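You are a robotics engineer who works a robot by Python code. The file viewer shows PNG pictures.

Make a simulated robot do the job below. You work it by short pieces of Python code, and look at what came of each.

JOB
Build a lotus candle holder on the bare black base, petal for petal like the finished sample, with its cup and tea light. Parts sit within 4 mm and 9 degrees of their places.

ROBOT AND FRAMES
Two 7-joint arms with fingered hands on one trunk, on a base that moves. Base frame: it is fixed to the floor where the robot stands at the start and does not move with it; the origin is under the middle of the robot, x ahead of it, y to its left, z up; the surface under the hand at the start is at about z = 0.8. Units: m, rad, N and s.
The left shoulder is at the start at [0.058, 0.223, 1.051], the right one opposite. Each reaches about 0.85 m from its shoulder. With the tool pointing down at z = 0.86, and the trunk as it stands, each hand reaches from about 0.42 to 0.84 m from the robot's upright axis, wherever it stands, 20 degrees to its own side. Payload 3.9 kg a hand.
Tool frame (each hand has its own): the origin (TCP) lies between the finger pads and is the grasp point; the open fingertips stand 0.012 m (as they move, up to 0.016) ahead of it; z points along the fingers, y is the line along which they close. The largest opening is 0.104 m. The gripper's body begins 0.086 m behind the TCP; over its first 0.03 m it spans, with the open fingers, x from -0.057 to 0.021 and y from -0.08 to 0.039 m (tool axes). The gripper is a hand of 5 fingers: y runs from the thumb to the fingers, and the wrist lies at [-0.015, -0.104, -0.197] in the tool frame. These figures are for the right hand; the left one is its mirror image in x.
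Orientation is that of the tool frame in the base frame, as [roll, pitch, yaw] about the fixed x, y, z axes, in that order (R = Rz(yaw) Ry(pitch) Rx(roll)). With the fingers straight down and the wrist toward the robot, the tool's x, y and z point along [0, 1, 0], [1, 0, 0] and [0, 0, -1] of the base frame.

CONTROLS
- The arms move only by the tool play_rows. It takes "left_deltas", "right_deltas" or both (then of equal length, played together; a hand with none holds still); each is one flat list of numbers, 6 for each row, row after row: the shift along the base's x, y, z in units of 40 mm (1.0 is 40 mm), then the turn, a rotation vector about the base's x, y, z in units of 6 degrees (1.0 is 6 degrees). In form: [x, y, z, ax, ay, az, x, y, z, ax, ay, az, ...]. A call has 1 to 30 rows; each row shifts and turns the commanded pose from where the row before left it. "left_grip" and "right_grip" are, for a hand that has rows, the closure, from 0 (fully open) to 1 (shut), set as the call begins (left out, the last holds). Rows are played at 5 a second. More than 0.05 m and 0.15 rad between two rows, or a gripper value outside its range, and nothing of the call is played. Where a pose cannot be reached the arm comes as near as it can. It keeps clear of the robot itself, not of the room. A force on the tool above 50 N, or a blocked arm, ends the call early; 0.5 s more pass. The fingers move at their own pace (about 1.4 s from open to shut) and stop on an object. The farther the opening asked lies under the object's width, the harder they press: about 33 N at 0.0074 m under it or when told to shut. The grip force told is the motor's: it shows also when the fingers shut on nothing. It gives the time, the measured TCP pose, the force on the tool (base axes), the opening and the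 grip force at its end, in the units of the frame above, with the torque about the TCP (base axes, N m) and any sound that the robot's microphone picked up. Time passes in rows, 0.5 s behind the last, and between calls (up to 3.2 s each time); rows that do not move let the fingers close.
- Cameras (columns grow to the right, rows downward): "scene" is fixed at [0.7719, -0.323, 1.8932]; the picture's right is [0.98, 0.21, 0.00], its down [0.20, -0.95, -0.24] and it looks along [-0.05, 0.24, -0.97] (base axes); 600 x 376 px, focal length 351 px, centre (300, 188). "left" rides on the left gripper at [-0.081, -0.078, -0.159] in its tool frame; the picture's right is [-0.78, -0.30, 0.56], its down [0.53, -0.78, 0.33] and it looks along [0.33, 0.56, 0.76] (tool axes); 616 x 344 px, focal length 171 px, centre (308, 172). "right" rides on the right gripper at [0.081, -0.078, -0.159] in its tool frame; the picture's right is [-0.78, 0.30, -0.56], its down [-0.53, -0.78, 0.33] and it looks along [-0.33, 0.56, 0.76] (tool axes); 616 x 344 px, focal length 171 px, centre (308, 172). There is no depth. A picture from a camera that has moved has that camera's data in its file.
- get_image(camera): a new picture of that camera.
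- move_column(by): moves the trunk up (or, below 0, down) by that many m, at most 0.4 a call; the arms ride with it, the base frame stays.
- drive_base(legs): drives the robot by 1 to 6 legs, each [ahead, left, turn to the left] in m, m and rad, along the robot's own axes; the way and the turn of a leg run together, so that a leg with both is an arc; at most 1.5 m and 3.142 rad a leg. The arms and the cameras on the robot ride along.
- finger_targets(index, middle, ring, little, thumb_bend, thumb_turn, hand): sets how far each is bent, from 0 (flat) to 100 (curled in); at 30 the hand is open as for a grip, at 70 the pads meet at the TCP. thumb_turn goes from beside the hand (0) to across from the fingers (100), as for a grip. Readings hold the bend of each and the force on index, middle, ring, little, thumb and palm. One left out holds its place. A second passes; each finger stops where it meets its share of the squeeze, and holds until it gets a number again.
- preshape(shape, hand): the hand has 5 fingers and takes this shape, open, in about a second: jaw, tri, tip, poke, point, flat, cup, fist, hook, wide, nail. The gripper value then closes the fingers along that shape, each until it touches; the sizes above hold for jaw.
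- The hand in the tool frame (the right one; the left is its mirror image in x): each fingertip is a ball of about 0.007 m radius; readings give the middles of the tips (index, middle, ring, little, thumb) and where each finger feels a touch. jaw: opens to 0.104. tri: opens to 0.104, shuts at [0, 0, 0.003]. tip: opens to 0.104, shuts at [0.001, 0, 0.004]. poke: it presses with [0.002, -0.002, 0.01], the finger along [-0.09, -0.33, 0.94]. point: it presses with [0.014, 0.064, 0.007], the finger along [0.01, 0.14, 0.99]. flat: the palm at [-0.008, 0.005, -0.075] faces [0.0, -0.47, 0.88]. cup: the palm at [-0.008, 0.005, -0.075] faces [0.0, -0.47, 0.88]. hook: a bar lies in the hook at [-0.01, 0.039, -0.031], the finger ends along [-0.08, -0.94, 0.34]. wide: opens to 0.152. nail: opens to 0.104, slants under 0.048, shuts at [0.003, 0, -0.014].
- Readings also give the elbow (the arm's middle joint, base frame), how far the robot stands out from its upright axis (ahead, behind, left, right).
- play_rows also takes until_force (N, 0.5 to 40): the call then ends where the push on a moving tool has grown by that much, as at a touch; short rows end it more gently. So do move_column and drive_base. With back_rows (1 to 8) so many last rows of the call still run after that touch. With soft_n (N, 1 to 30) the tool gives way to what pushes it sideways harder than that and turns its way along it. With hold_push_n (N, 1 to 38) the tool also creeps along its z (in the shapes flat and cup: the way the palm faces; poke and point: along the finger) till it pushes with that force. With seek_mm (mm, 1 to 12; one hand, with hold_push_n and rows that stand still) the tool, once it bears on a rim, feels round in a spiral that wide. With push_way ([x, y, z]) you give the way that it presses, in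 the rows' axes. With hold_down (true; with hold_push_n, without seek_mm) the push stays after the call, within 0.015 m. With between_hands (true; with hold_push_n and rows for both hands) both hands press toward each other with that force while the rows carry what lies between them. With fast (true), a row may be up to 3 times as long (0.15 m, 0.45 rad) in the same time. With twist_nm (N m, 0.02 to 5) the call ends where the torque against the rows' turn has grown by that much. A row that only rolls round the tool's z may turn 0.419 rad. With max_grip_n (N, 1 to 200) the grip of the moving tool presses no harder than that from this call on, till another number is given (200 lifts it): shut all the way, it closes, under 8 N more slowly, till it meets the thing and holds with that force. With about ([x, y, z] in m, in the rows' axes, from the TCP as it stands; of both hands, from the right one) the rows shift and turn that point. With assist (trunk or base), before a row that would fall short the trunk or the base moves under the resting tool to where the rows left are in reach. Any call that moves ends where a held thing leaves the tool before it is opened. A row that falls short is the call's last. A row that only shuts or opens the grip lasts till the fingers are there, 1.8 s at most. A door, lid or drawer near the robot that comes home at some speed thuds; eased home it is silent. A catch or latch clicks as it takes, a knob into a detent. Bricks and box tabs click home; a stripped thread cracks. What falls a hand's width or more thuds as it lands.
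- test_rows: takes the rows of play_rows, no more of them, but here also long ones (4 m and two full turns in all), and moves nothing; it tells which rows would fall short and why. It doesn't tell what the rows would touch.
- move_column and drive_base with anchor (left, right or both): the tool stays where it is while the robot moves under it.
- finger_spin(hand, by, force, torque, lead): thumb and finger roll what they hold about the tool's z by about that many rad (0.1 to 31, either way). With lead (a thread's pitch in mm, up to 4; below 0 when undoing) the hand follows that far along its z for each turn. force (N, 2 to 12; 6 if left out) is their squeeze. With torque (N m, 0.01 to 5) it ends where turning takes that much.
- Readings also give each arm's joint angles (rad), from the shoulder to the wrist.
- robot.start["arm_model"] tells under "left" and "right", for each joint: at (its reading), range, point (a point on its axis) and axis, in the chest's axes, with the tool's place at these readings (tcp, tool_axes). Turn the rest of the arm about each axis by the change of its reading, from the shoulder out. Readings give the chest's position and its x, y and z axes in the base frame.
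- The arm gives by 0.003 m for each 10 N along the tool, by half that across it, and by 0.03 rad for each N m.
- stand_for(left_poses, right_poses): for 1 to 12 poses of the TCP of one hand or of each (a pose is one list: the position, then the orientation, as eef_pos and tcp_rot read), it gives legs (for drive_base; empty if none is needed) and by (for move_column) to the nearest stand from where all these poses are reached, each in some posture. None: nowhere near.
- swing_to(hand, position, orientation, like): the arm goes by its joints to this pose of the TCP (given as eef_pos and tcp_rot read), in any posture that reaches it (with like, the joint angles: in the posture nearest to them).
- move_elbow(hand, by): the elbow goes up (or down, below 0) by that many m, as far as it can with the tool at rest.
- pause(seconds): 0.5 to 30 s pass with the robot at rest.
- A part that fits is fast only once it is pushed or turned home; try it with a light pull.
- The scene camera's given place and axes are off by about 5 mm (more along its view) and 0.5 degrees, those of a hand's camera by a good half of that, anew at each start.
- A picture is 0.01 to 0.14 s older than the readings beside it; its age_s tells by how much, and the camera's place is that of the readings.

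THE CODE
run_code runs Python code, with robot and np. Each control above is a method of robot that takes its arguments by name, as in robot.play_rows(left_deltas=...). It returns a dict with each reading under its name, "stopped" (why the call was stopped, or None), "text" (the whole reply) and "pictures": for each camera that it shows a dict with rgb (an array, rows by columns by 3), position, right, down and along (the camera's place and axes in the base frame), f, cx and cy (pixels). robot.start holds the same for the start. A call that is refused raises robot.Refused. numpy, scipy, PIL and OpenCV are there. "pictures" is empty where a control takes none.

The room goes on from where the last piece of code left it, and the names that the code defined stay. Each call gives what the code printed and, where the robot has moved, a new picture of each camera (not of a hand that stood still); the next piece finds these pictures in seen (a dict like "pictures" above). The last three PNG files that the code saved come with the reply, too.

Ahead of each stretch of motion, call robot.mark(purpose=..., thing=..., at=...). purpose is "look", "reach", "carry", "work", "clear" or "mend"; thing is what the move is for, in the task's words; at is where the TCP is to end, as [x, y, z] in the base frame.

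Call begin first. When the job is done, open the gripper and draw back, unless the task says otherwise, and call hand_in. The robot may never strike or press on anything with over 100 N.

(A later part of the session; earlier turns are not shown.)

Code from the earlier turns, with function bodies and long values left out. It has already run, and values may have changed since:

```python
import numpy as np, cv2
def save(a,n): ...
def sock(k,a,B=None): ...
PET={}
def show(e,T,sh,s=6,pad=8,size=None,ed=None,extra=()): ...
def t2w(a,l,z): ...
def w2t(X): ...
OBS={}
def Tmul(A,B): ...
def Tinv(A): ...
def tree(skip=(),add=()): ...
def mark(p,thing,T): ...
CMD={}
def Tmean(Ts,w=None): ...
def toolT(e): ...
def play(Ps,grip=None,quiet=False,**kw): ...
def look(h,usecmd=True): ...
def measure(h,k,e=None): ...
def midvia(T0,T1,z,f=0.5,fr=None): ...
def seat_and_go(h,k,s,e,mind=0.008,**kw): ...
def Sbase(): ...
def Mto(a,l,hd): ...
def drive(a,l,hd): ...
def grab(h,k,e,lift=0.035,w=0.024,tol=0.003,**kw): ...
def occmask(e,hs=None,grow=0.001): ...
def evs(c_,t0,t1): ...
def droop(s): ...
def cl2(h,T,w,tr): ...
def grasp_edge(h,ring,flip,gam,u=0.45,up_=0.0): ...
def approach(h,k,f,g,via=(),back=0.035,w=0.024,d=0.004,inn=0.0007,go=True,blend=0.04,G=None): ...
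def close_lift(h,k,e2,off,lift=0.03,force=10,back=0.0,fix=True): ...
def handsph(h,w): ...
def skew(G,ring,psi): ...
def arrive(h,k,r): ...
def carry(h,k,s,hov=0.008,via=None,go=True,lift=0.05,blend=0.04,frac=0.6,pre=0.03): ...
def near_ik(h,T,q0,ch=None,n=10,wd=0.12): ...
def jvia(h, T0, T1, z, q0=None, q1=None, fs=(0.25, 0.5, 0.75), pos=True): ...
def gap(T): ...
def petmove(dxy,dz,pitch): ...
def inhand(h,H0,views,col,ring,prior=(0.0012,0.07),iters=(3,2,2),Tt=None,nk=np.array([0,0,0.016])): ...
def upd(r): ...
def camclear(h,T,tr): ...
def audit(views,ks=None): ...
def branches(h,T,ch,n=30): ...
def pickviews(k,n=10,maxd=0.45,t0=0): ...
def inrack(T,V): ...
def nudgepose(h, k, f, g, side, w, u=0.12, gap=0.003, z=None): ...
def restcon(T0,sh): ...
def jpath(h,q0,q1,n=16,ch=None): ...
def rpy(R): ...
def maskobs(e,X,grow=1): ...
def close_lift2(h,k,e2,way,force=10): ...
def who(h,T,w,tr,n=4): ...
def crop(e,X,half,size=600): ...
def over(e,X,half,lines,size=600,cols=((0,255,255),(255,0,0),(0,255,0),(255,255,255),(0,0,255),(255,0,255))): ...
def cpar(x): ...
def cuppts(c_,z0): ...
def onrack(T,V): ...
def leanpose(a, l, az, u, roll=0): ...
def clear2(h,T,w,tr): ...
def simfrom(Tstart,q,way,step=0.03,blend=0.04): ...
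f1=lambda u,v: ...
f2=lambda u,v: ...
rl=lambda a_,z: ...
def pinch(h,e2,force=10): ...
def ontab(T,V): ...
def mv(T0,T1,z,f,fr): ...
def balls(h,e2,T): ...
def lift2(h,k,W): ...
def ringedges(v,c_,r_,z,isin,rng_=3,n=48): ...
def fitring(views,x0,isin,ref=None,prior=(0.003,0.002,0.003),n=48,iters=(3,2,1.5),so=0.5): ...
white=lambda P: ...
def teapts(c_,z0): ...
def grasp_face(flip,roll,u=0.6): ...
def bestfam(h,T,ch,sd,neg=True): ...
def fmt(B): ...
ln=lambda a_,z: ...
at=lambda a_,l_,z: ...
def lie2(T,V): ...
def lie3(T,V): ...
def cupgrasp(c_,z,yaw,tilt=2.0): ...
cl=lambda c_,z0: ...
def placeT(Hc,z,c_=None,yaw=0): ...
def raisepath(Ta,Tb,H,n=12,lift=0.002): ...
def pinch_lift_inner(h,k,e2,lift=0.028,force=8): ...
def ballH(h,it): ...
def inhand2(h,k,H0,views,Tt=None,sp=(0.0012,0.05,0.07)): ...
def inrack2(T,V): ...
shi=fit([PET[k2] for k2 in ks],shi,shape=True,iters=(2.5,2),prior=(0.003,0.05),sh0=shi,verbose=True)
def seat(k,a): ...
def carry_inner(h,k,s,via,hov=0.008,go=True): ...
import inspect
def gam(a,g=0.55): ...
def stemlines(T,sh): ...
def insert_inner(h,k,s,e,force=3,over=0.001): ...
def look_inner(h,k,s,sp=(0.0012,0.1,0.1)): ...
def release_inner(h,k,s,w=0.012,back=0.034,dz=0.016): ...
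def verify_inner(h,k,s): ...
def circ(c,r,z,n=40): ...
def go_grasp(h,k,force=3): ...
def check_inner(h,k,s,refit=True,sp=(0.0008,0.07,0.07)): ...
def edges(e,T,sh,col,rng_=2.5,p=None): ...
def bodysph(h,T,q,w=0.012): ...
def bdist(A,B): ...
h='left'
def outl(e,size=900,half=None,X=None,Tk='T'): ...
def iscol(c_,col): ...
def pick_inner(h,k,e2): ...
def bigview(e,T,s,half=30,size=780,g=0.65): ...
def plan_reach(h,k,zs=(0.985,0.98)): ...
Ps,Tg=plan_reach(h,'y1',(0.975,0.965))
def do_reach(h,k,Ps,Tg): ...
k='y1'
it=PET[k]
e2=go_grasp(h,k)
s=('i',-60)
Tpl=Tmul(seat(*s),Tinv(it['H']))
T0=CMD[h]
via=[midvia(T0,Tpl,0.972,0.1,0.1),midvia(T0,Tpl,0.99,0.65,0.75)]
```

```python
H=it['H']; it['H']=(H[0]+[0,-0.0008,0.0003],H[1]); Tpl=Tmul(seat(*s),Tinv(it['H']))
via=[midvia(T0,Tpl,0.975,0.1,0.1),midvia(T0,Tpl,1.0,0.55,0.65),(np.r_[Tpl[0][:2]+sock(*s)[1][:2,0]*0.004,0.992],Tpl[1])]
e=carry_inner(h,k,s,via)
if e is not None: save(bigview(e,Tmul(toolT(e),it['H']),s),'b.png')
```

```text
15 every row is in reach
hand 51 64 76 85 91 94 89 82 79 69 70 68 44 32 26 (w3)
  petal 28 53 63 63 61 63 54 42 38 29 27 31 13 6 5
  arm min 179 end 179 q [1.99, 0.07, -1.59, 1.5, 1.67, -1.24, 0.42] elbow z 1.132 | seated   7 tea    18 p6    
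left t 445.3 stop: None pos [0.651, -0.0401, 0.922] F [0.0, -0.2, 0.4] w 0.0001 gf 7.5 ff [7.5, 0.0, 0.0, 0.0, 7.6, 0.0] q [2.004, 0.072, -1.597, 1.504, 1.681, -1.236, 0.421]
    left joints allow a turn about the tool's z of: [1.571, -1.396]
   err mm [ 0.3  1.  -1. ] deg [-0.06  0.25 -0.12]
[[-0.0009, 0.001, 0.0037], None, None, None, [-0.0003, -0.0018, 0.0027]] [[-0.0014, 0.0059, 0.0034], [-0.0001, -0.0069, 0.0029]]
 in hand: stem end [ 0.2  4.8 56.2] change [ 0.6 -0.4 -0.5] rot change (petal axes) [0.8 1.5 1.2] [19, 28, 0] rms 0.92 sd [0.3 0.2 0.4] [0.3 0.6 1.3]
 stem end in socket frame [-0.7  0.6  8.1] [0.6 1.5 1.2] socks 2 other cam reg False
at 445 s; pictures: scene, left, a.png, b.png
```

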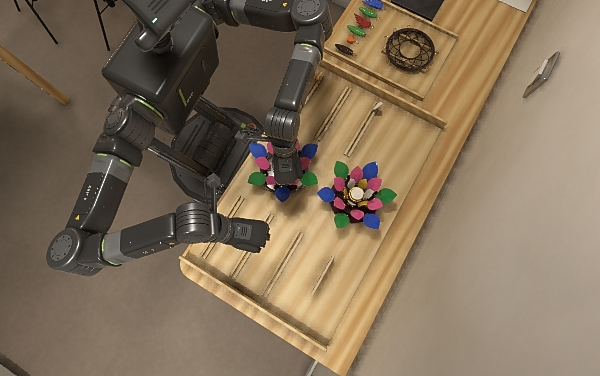

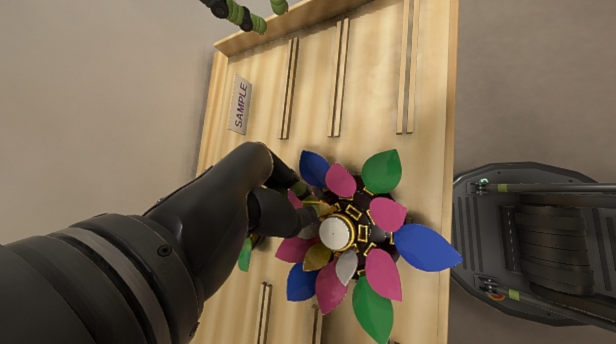

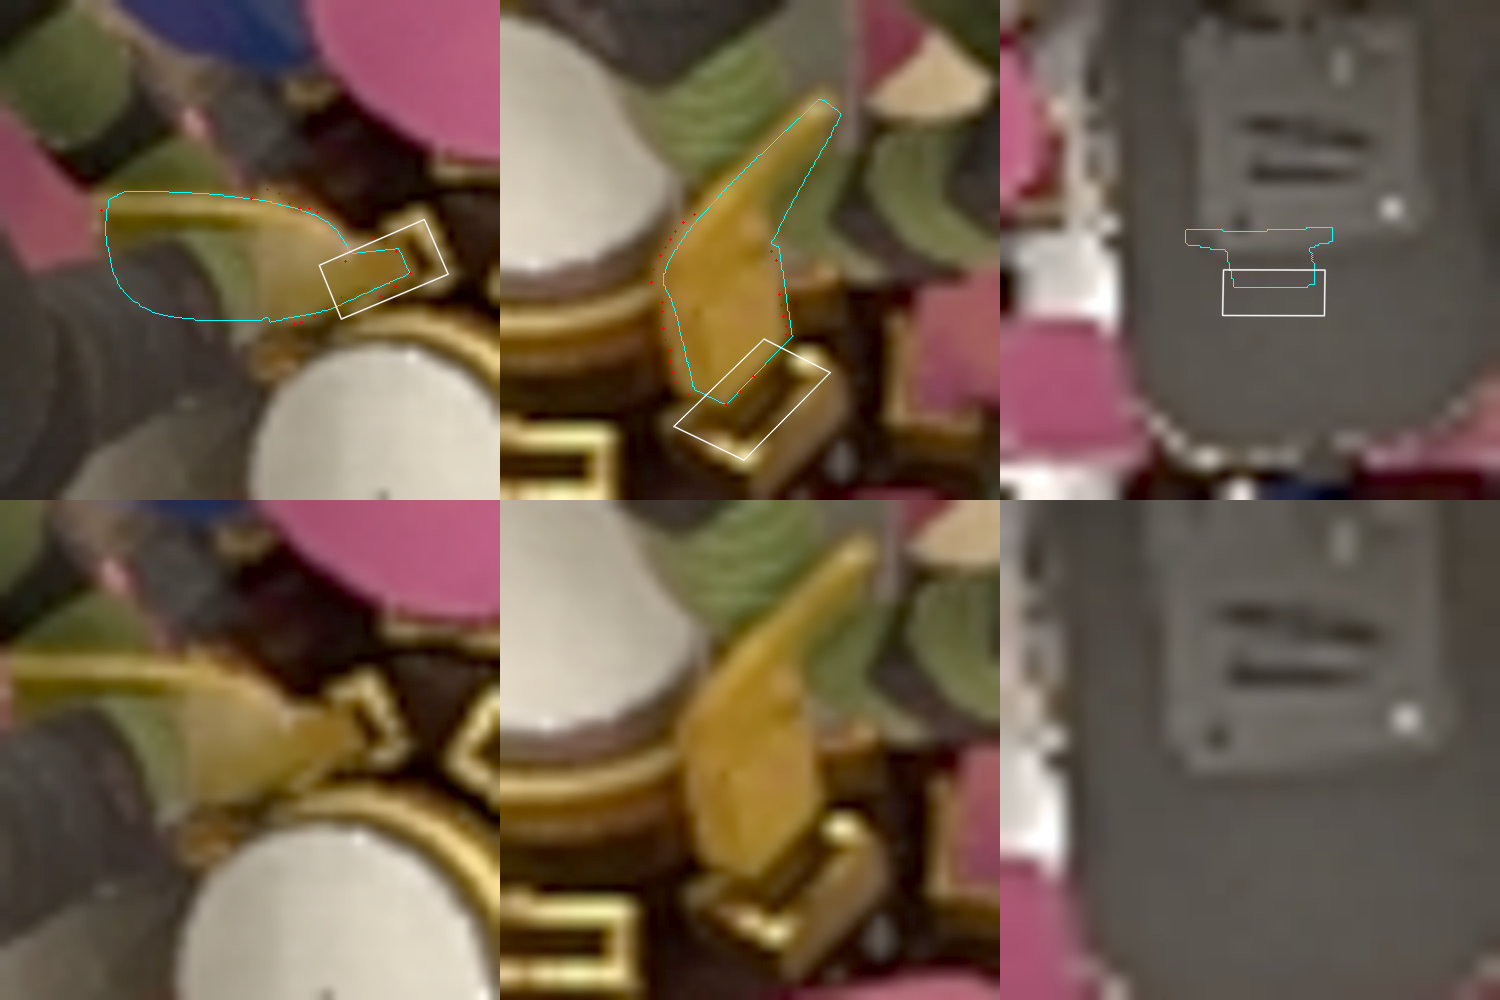

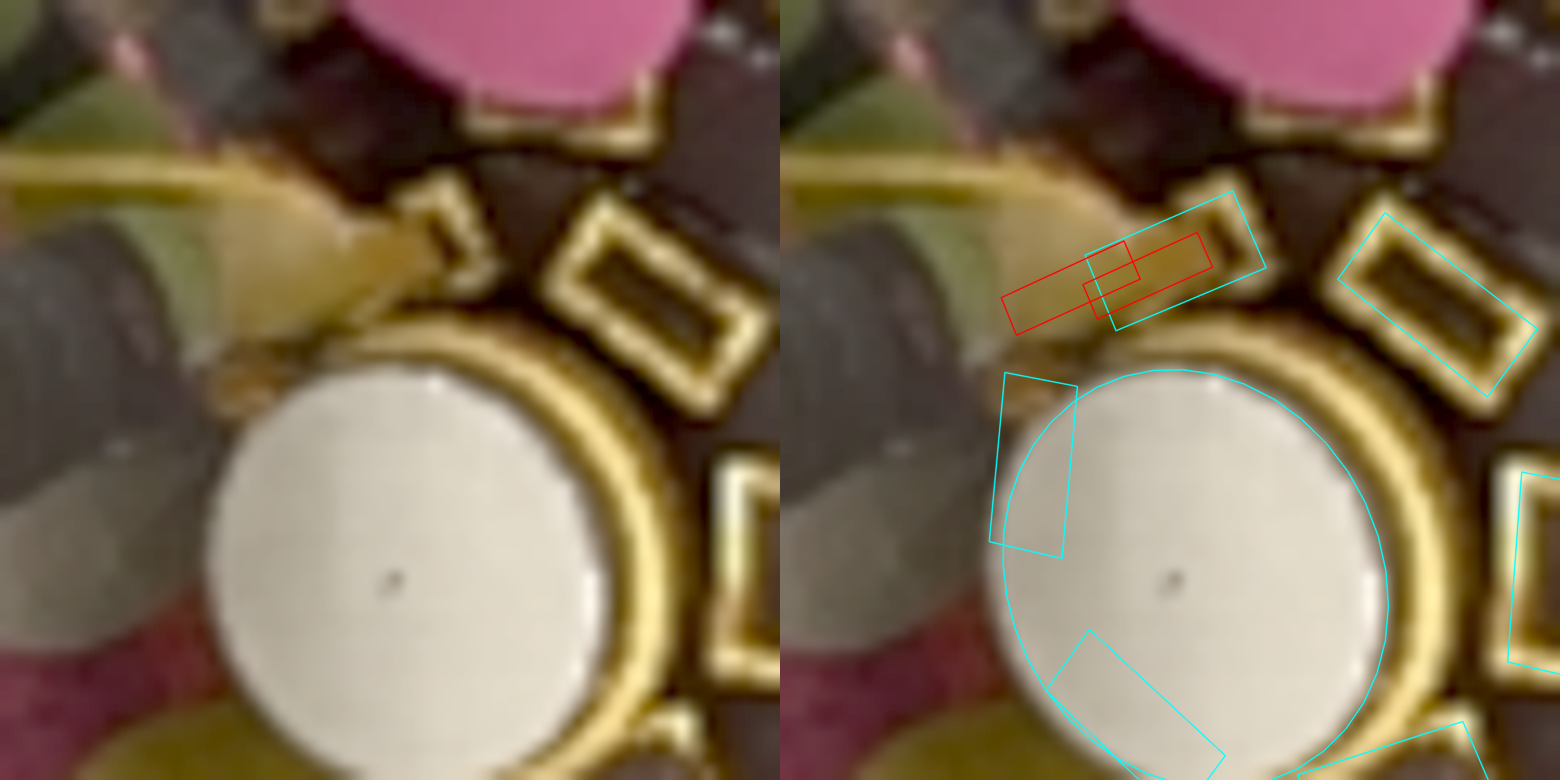

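```python
E_=insert_inner(h,k,s,e)
```

```text
None of 12 [0.1, -0.8, 0.6] w 0.0001 gf 7.5 [8.0, 0.0, 0.0, 0.0, 7.8, 0.0] []
 unchanged grip: stem end [  0.    0.3 -11.8] [0.  0.  0.2]
 in hand: stem end [-1.4  9.1 55.2] change [-1.6  4.3 -1. ] rot change (petal axes) [-1.  -4.7 -2.6] [10, 13, 0] rms 0.64 sd [0.6 0.3 0.7] [1.  1.3 2.1]
 fitted: stem end [  4.6  -1.  -11.9] [-1.  -4.7 -2.4]
at 448 s; pictures: scene, left, a.png
```

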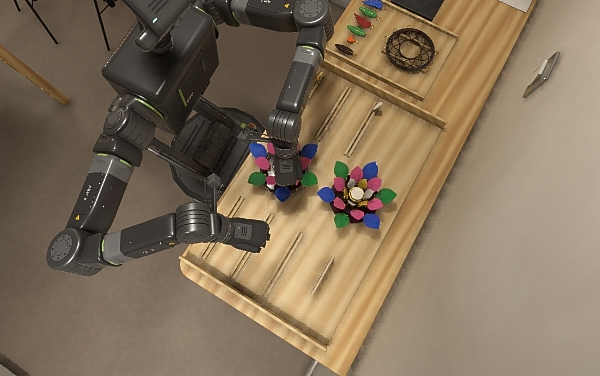

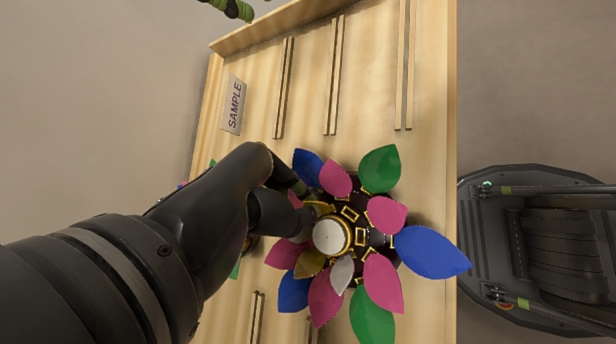

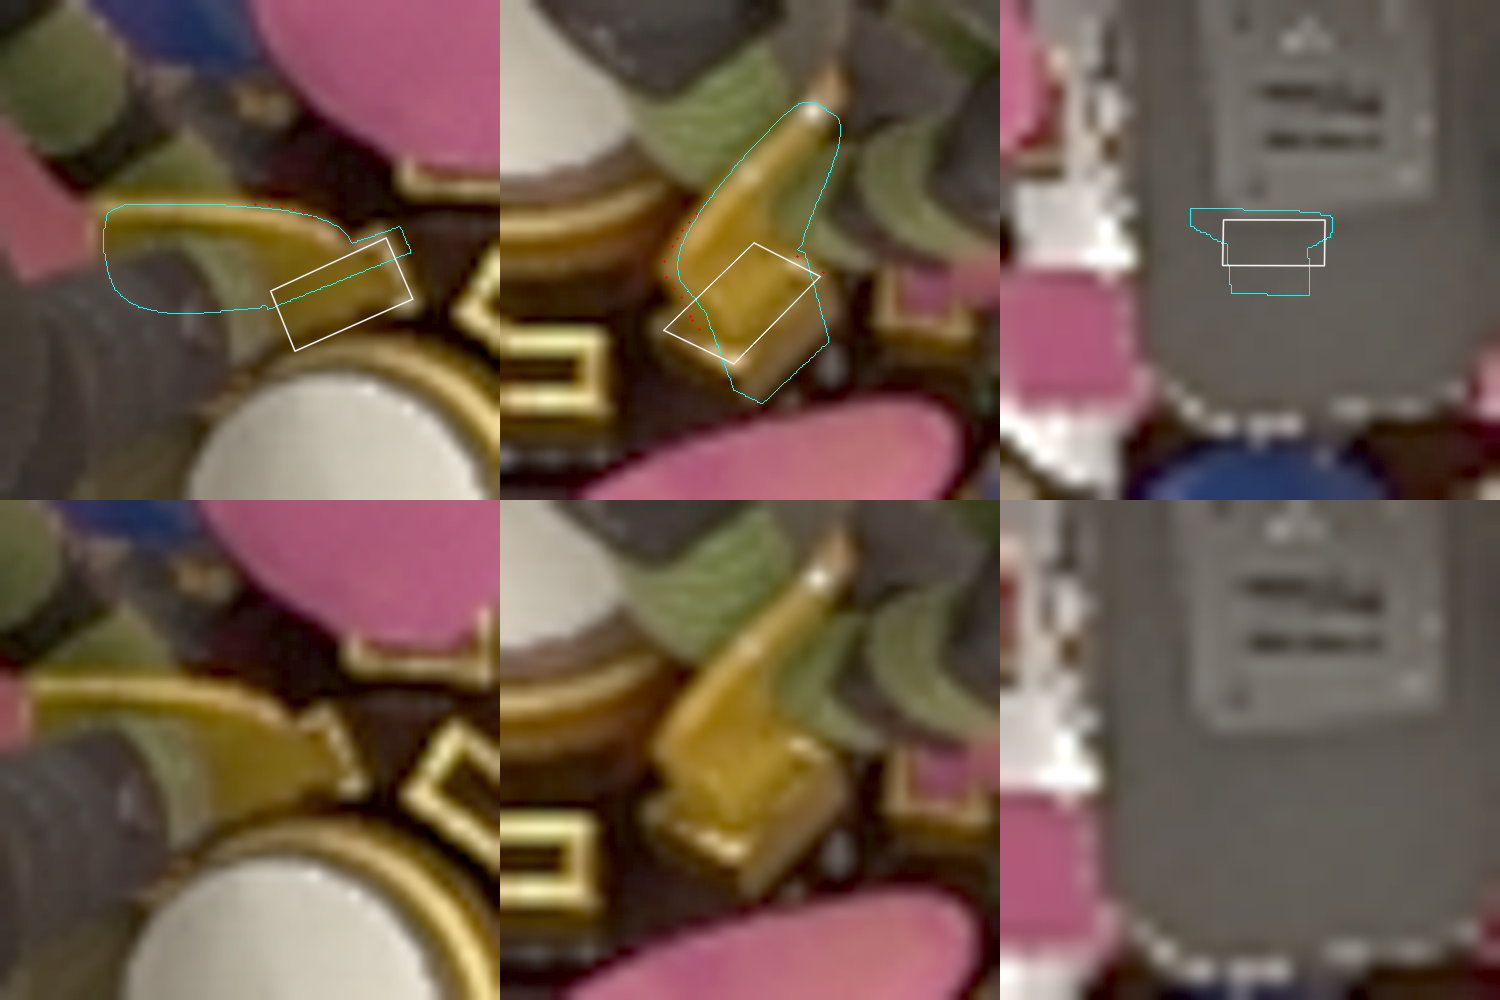

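```python
e=release_inner(h,k,s)
Ps,Tg=plan_reach(h,'w1',(0.98,0.965))
```

```text
opened 0.0126 [-0.6, -0.2, -0.7] [0.0, 0.0, 0.1, 0.0, 0.0, 0.0]
left t 451.5 stop: None pos [0.6535, -0.0474, 0.9505] F [-0.6, -0.5, 0.9] w 0.0127 gf 0.0 ff [0.0, 0.1, 0.0, 0.0, 0.1, 0.0] q [2.03, 0.061, -1.548, 1.454, 1.721, -1.264, 0.372]
    left joints allow a turn about the tool's z of: [1.396, -1.222]
 placed y1 ('i', -60) [  2.1   0.7 -12.6] [ 1.5  0.5 -3.6] [31, 33, 0]
16 every row is in reach
hand 29 41 49 57 61 80 88 101 114 124 98 71 51 40 25 20 (y1)
  arm min 191 end 191 q [1.95, 0.54, -1.73, 1.02, 1.67, -1.39, 0.41] elbow z 1.106
at 452 s; pictures: scene, left, a.png
```

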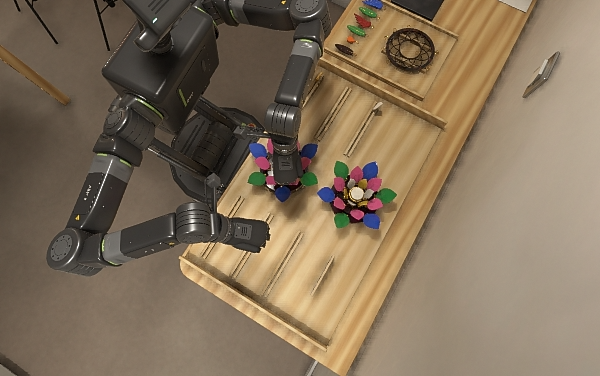

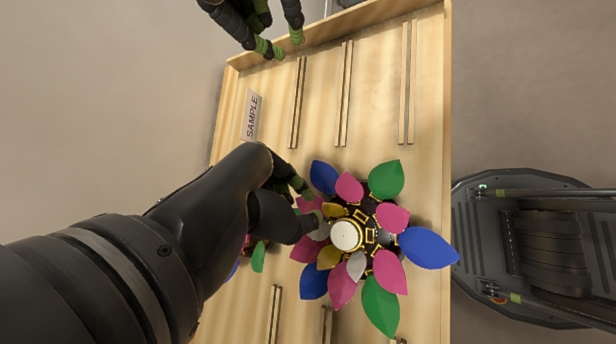

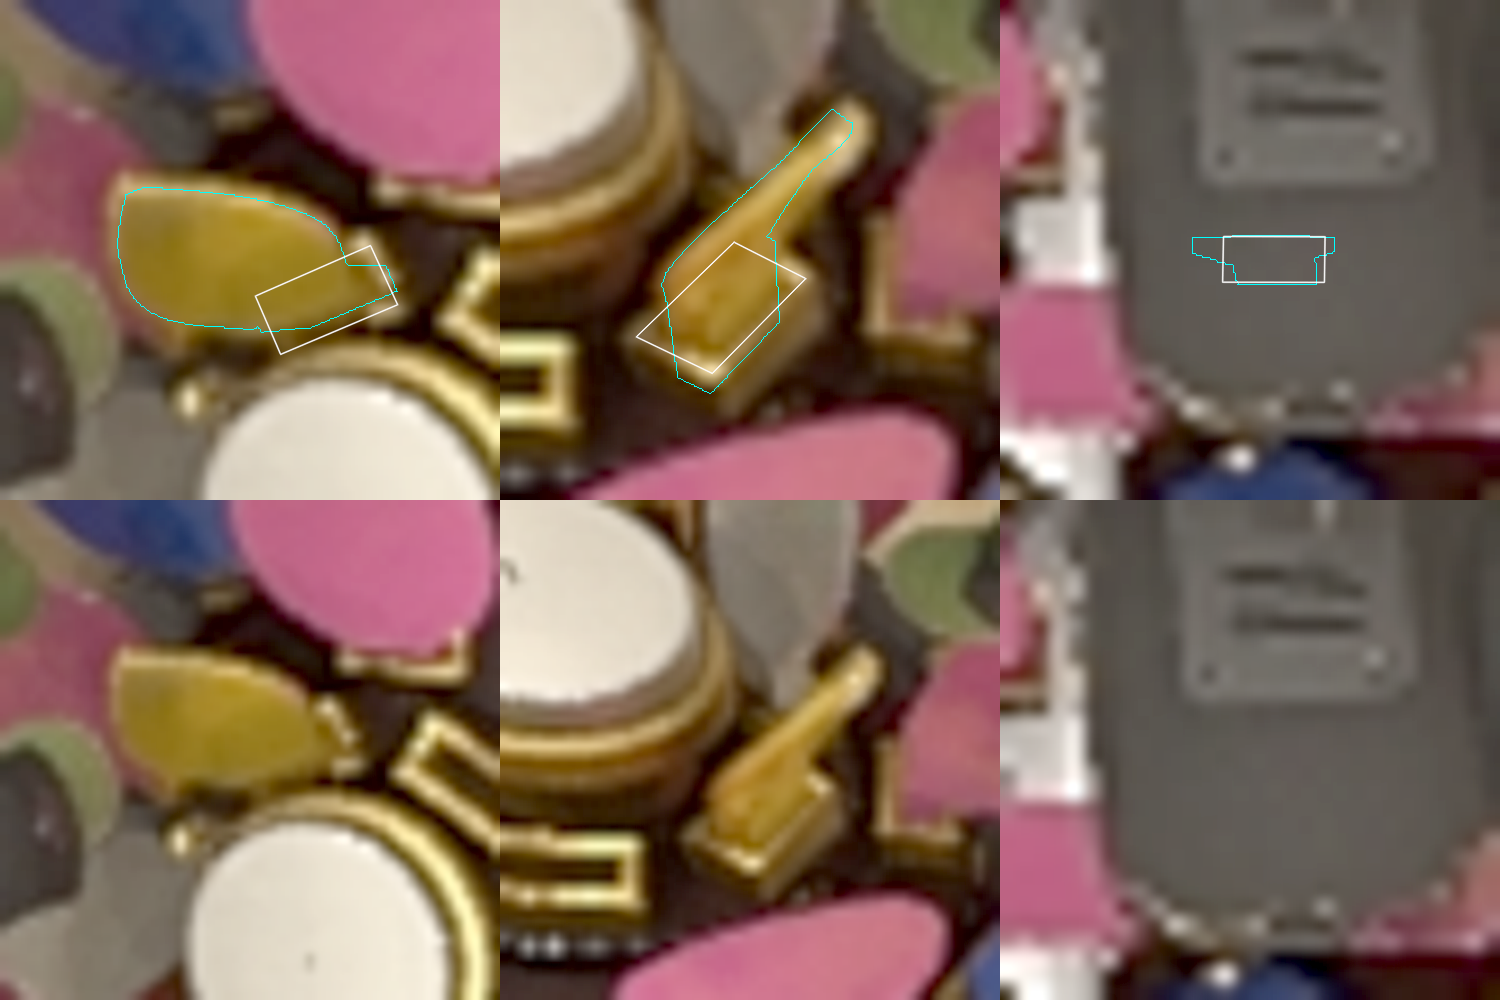

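```python
k='w1'; it=PET[k]; e=do_reach(h,k,Ps,Tg)
```

```text
left t 455.2 stop: None pos [0.9156, 0.2614, 0.9009] F [0.0, -0.1, 0.2] w 0.0173 gf 0.1 ff [0.0, 0.0, 0.0, 0.0, 0.1, 0.1] q [1.951, 0.545, -1.735, 1.037, 1.662, -1.388, 0.417]
    left joints allow a turn about the tool's z of: [0.873, -1.396]
   err mm [ 0.3 -1.  -0.6] deg [ 0.25 -0.13 -0.25]
 socks 0 []
 was bend [0.8891 0.2686 0.8328] dir -17.0 beta 4.8 roll -0.8 zmin 0.8104 stem 0.8104 tip 0.8758
 now bend [0.8887 0.2674 0.8322] dir -16.2 beta 5.1 roll -1.3 zmin 0.8098 stem 0.8098 tip 0.8752 [43, 51, 34, 42, 33] [0.2 0.2 0.3]
[0.1484 0.3339 0.8101]
at 455 s; pictures: scene, left, a.png
```

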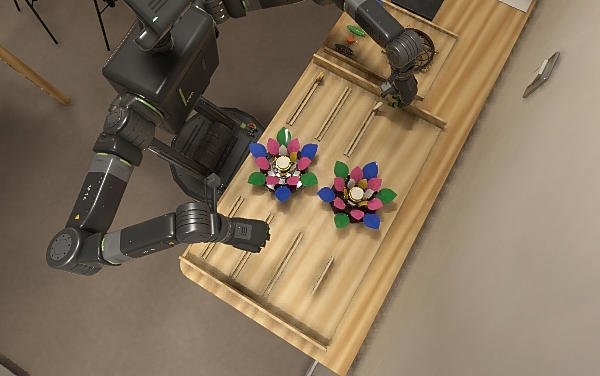

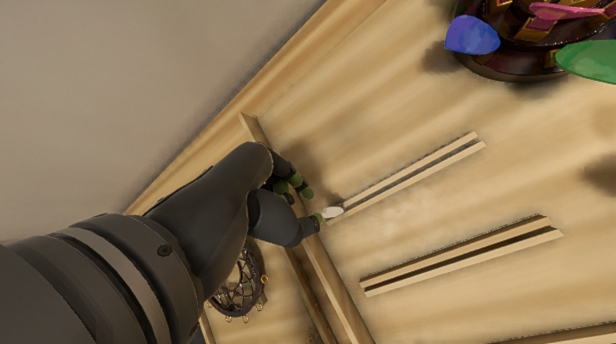

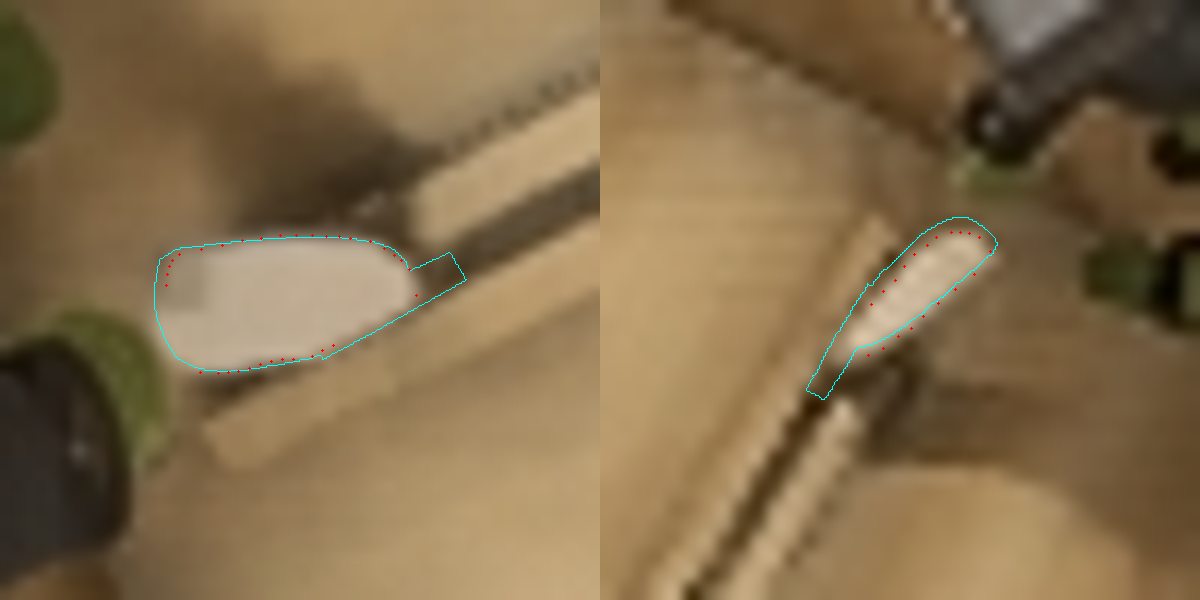

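```python
print(cl2(h,Tmul(it['T'],it['G']),0.018,tree([k])),list(OBS.keys()))
q=w2t(it['T'][0]); it['T']=(t2w(q[0],q[1]+0.0003,0.8104),it['T'][1])
e2=go_grasp(h,k)
```

```text
28 racks  36 walls  ['walls', 'racks', 'sign', 'dream', 'base', 'cup', 'tea', 'sample']
left t 457.4 stop: None pos [0.8992, 0.2662, 0.8647] F [0.1, 0.3, 0.4] w 0.0173 gf 0.0 ff [0.0, 0.0, 0.0, 0.0, 0.1, 0.0] q [1.916, 0.606, -1.773, 1.161, 1.649, -1.311, 0.49]
    left joints allow a turn about the tool's z of: [1.047, -1.571]
   err mm [-1.   0.3  0.4] deg [ 0.   -0.17 -0.47]
 ball centres in petal [[22.1, -0.5, 46.0], [-9.1, 1.2, 57.8]]
at 457 s; pictures: scene, left, a.png
```

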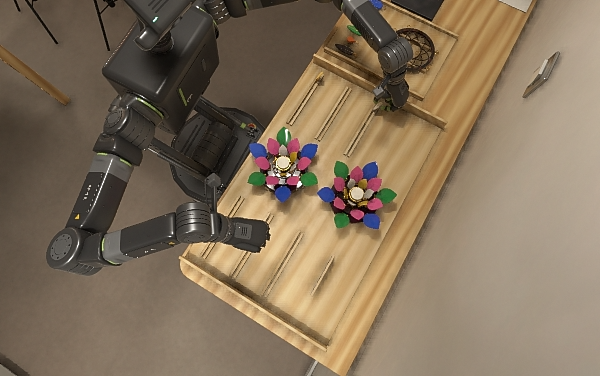

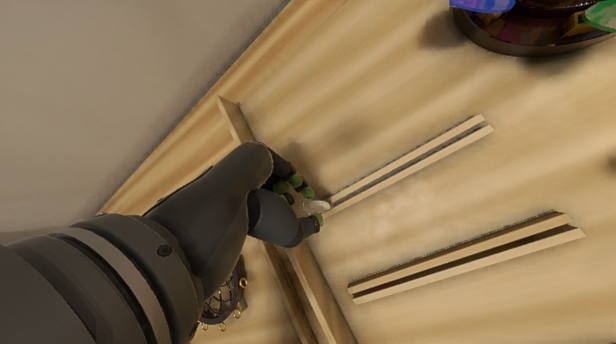

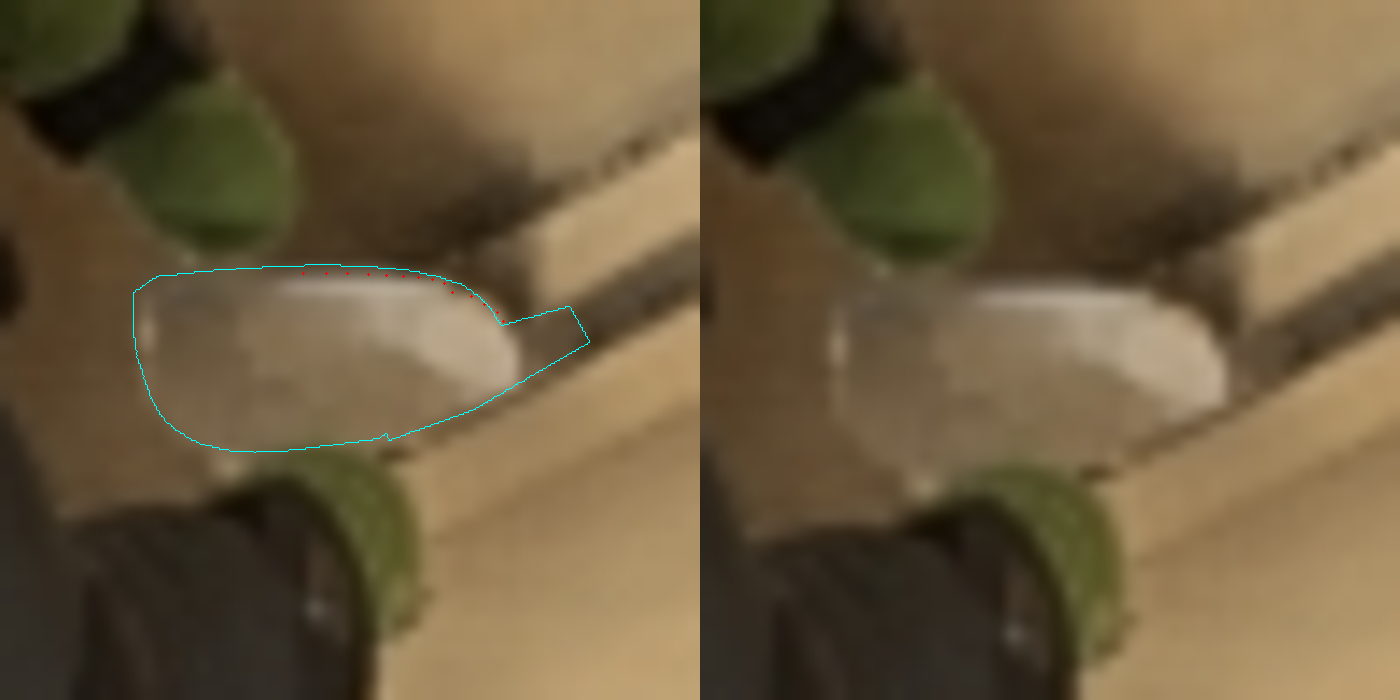

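```python
q=w2t(it['T'][0]); it['T']=(t2w(q[0],q[1]-0.0007,0.8104),it['T'][1])
e3=pick_inner(h,k,e2)
def plan_carry(h,k,s,fr=(0.1,0.65)):
    it=PET[k]; Tpl=Tmul(seat(*s),Tinv(it['H'])); T0=CMD[h]
    return [midvia(T0,Tpl,0.975,0.1,fr[0]),midvia(T0,Tpl,1.0,0.55,fr[1]),(np.r_[Tpl[0][:2]+sock(*s)[1][:2,0]*0.004,0.992],Tpl[1])]
s=('i',-120); via=plan_carry(h,k,s); carry_inner(h,k,s,via,go=False)
```

```text
closed w 0.0011 gf 8.4 [7.2, 0.0, 0.0, 0.0, 7.1, 0.0] [0.3, -0.1, -0.1] touch [[-0.0011, -0.0003, 0.0043], None, None, None, [0.0002, -0.0025, 0.0025]]
 lifted None gf 2.9 [3.5, 0.0, 0.0, 0.0, 3.6, 0.1] [-0.1, -0.7, 0.1] [[-0.0015, 0.0, 0.0036], None, None, None, [-0.0004, -0.0029, 0.003]] [[-0.0022, 0.0048, 0.0039], [0.0005, -0.0083, 0.0031]]
 ball line [-0.202  0.978  0.06 ] mid [-0.8 -1.8  3.5] pinch pt [-1.1 -1.8  3.4]
 in hand: stem end [-1.9  1.7 55.7] change [ 0.8 -2.2  0.5] rot change (petal axes) [0.8 2.4 1.3] [22] rms 0.42 sd [0.5 0.3 0.7] [0.8 1.6 1.6]
 H1 vs planned [-1.  -5.6  0.3] [ -3.7   3.4 -11.3]
22 every row is in reach
hand 66 90 121 138 144 147 151 144 136 125 116 110 105 91 74 69 75 75 67 44 31 24 (y1)
  petal 28 52 82 100 106 110 115 118 114 100 89 79 70 56 44 29 34 44 32 13 6 5
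  arm min 171 end 171 q [1.9, 0.06, -1.48, 1.51, 1.87, -1.31, -0.55] elbow z 1.102 | seated   6 tea    16 p2
at 460 s; pictures: scene, left, a.png
```

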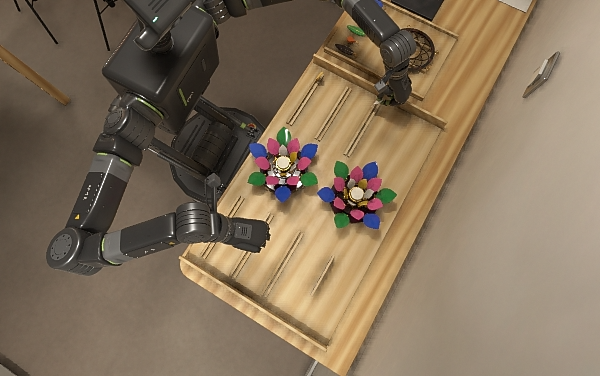

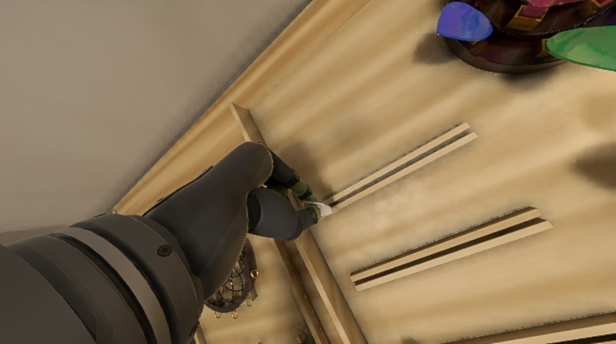

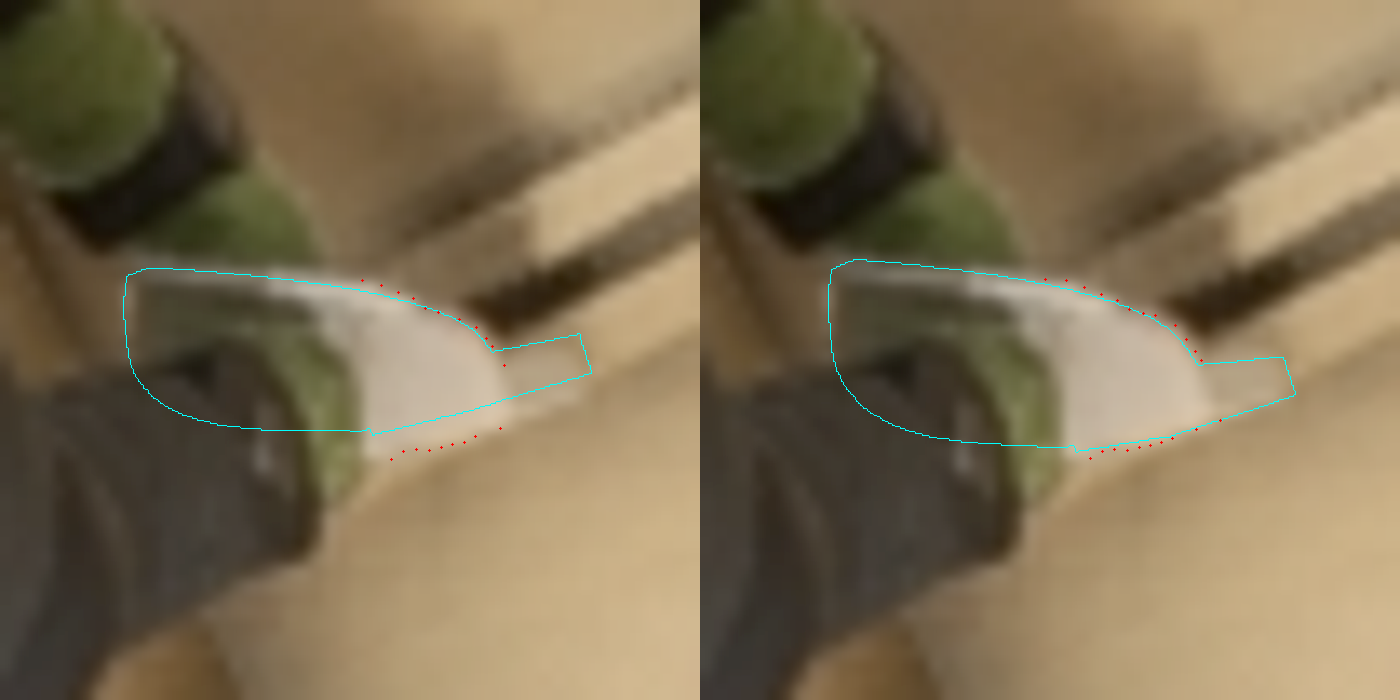

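```python
e4=look(h); st=e4['st']; print(st[h+'_grasp_force'],st[h+'_finger forces'],st[h+'_width'],st.get(h+'_touch'),np.array(st[h+'_fingertips'])[[0,4]].tolist())
e4['occ']=occmask(e4,grow=-0.0015); Tt=toolT(e4)
save(np.hstack([gam(show(x_,Tmul(toolT(x_),it['H2']),shi,size=700,pad=8),0.8) for x_ in(e3,e4)]),'a.png')
```

```text
2.9 [3.5, 0.0, 0.0, 0.0, 3.6, 0.1] 0.0003 [[-0.0015, 0.0, 0.0036], None, None, None, [-0.0004, -0.0029, 0.003]] [[-0.0022, 0.0048, 0.0039], [0.0005, -0.0083, 0.0031]]
at 460 s; pictures: a.png
```

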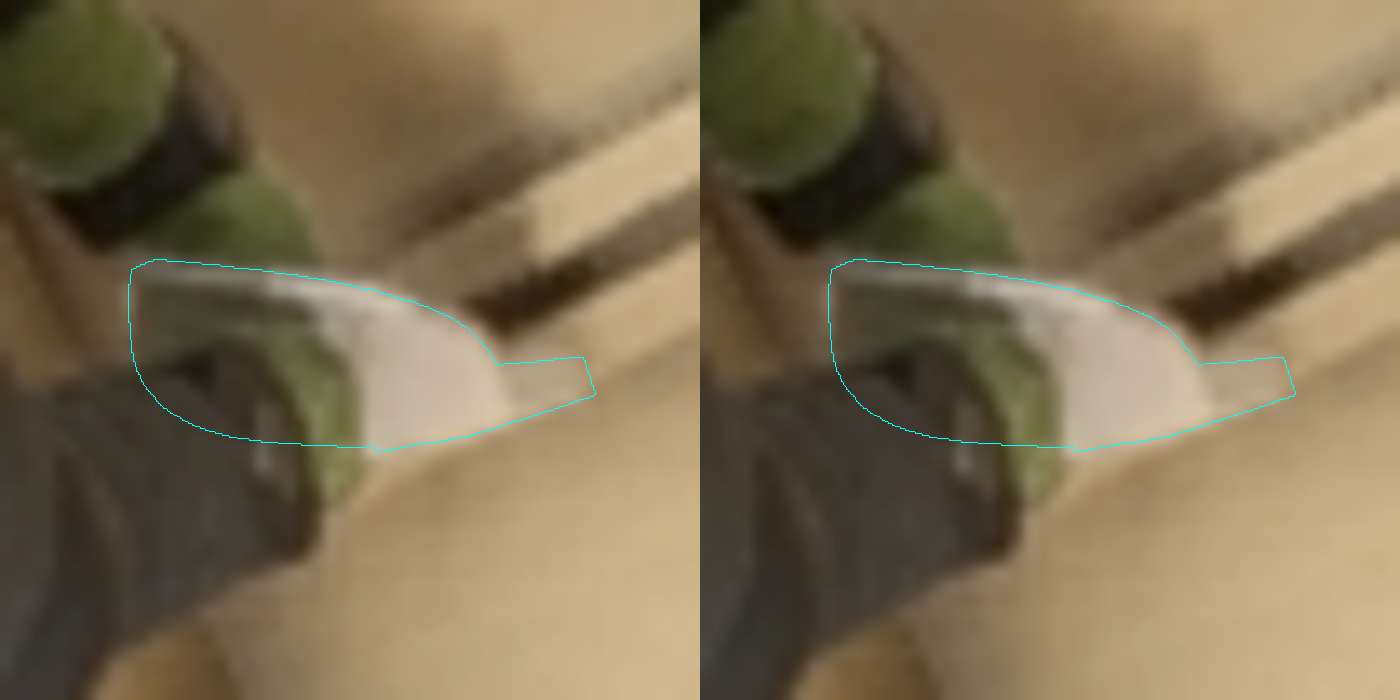

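```python
r=play({h:[CMD[h]]*3},grip={h:0.0},max_grip_n=8,quiet=True); print(r[h+'_grasp_force'],r[h+'_finger forces'],r[h+'_width'],r.get(h+'_touch'),np.array(r[h+'_fingertips'])[[0,4]].tolist())
e4=look(h); e4['occ']=occmask(e4,grow=-0.0015); H3=inhand2(h,k,it['H2'],[e4],sp=(0.0012,0.1,0.07))
save(np.hstack([gam(show(x_,Tmul(toolT(x_),it['H2']),shi,size=700,pad=8),0.8) for x_ in(e3,e4)]),'a.png')
```

```text
3.8 [3.4, 0.0, 0.0, 0.1, 3.5, 0.0] 0.0006 [[-0.0013, -0.0002, 0.0037], None, None, None, [-0.0016, -0.0022, 0.0032]] [[-0.0017, 0.0059, 0.0037], [0.0005, -0.0083, 0.0031]]
 in hand: stem end [-2.6  2.  55.8] change [-0.7  0.3  0.1] rot change (petal axes) [-0.7 -0.1  1.8] [21] rms 0.38 sd [0.6 0.3 0.7] [0.8 1.7 2.2]
at 461 s; pictures: scene, a.png
```

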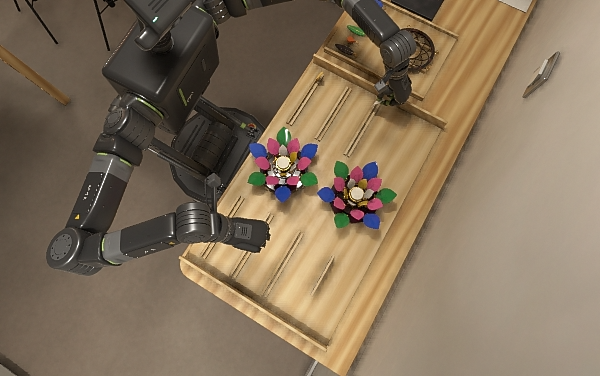

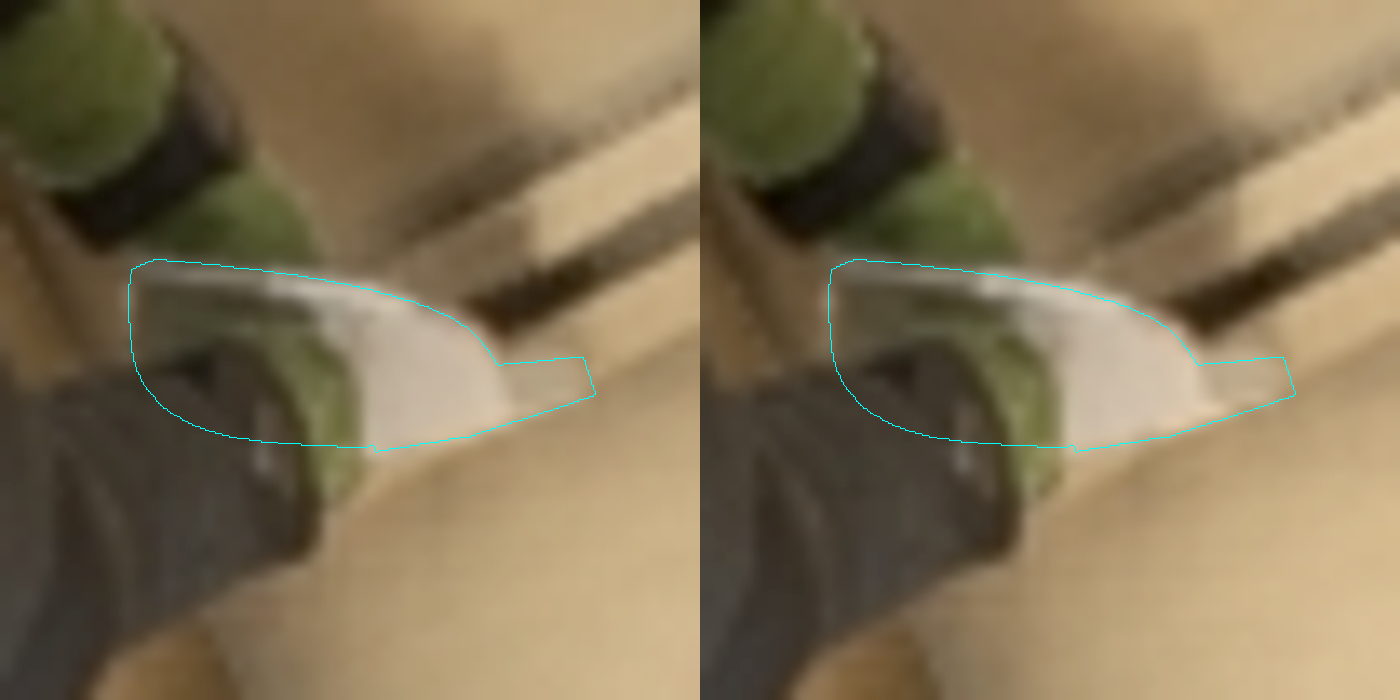

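```python
it['H']=Tmean([it['H2'],H3]); via=plan_carry(h,k,s)
e=carry_inner(h,k,s,via)
if e is not None: save(bigview(e,Tmul(toolT(e),it['H']),s),'b.png')
```

```text
23 every row is in reach
hand 66 89 119 137 143 146 150 147 141 130 120 113 108 100 85 72 70 76 75 67 43 31 24 (y1)
  petal 28 51 80 99 106 110 114 118 118 106 95 84 76 67 51 42 27 37 43 31 13 6 5
  arm min 164 end 164 q [1.87, 0.07, -1.46, 1.49, 1.9, -1.32, -0.61] elbow z 1.095 | seated   6 tea    18 tea   
left t 466.1 stop: None pos [0.6148, -0.031, 0.9221] F [-0.8, -1.6, 0.2] w 0.0006 gf 3.2 ff [3.4, 0.0, 0.0, 0.0, 3.5, 0.0] q [1.871, 0.082, -1.456, 1.501, 1.902, -1.314, -0.602]
    left joints allow a turn about the tool's z of: [1.222, -2.443]
   err mm [ 0.7 -0.7  0.1] deg [-0.05  0.39  0.51]
[[-0.0027, -0.0007, 0.0044], None, None, None, [-0.0006, -0.0027, 0.0026]] [[-0.002, 0.0053, 0.0037], [0.0005, -0.0083, 0.0031]]
 in hand: stem end [-0.6  3.  55.5] change [ 1.7  1.1 -0.2] rot change (petal axes) [ 1.7 -0.9  1. ] [25, 0, 0] rms 0.66 sd [0.4 0.2 0.5] [0.5 1.  1.6]
 stem end in socket frame [0.8 2.7 8.3] [ 1.6 -1.1  1.4] socks 1 other cam reg None
at 466 s; pictures: scene, left, a.png, b.png
```

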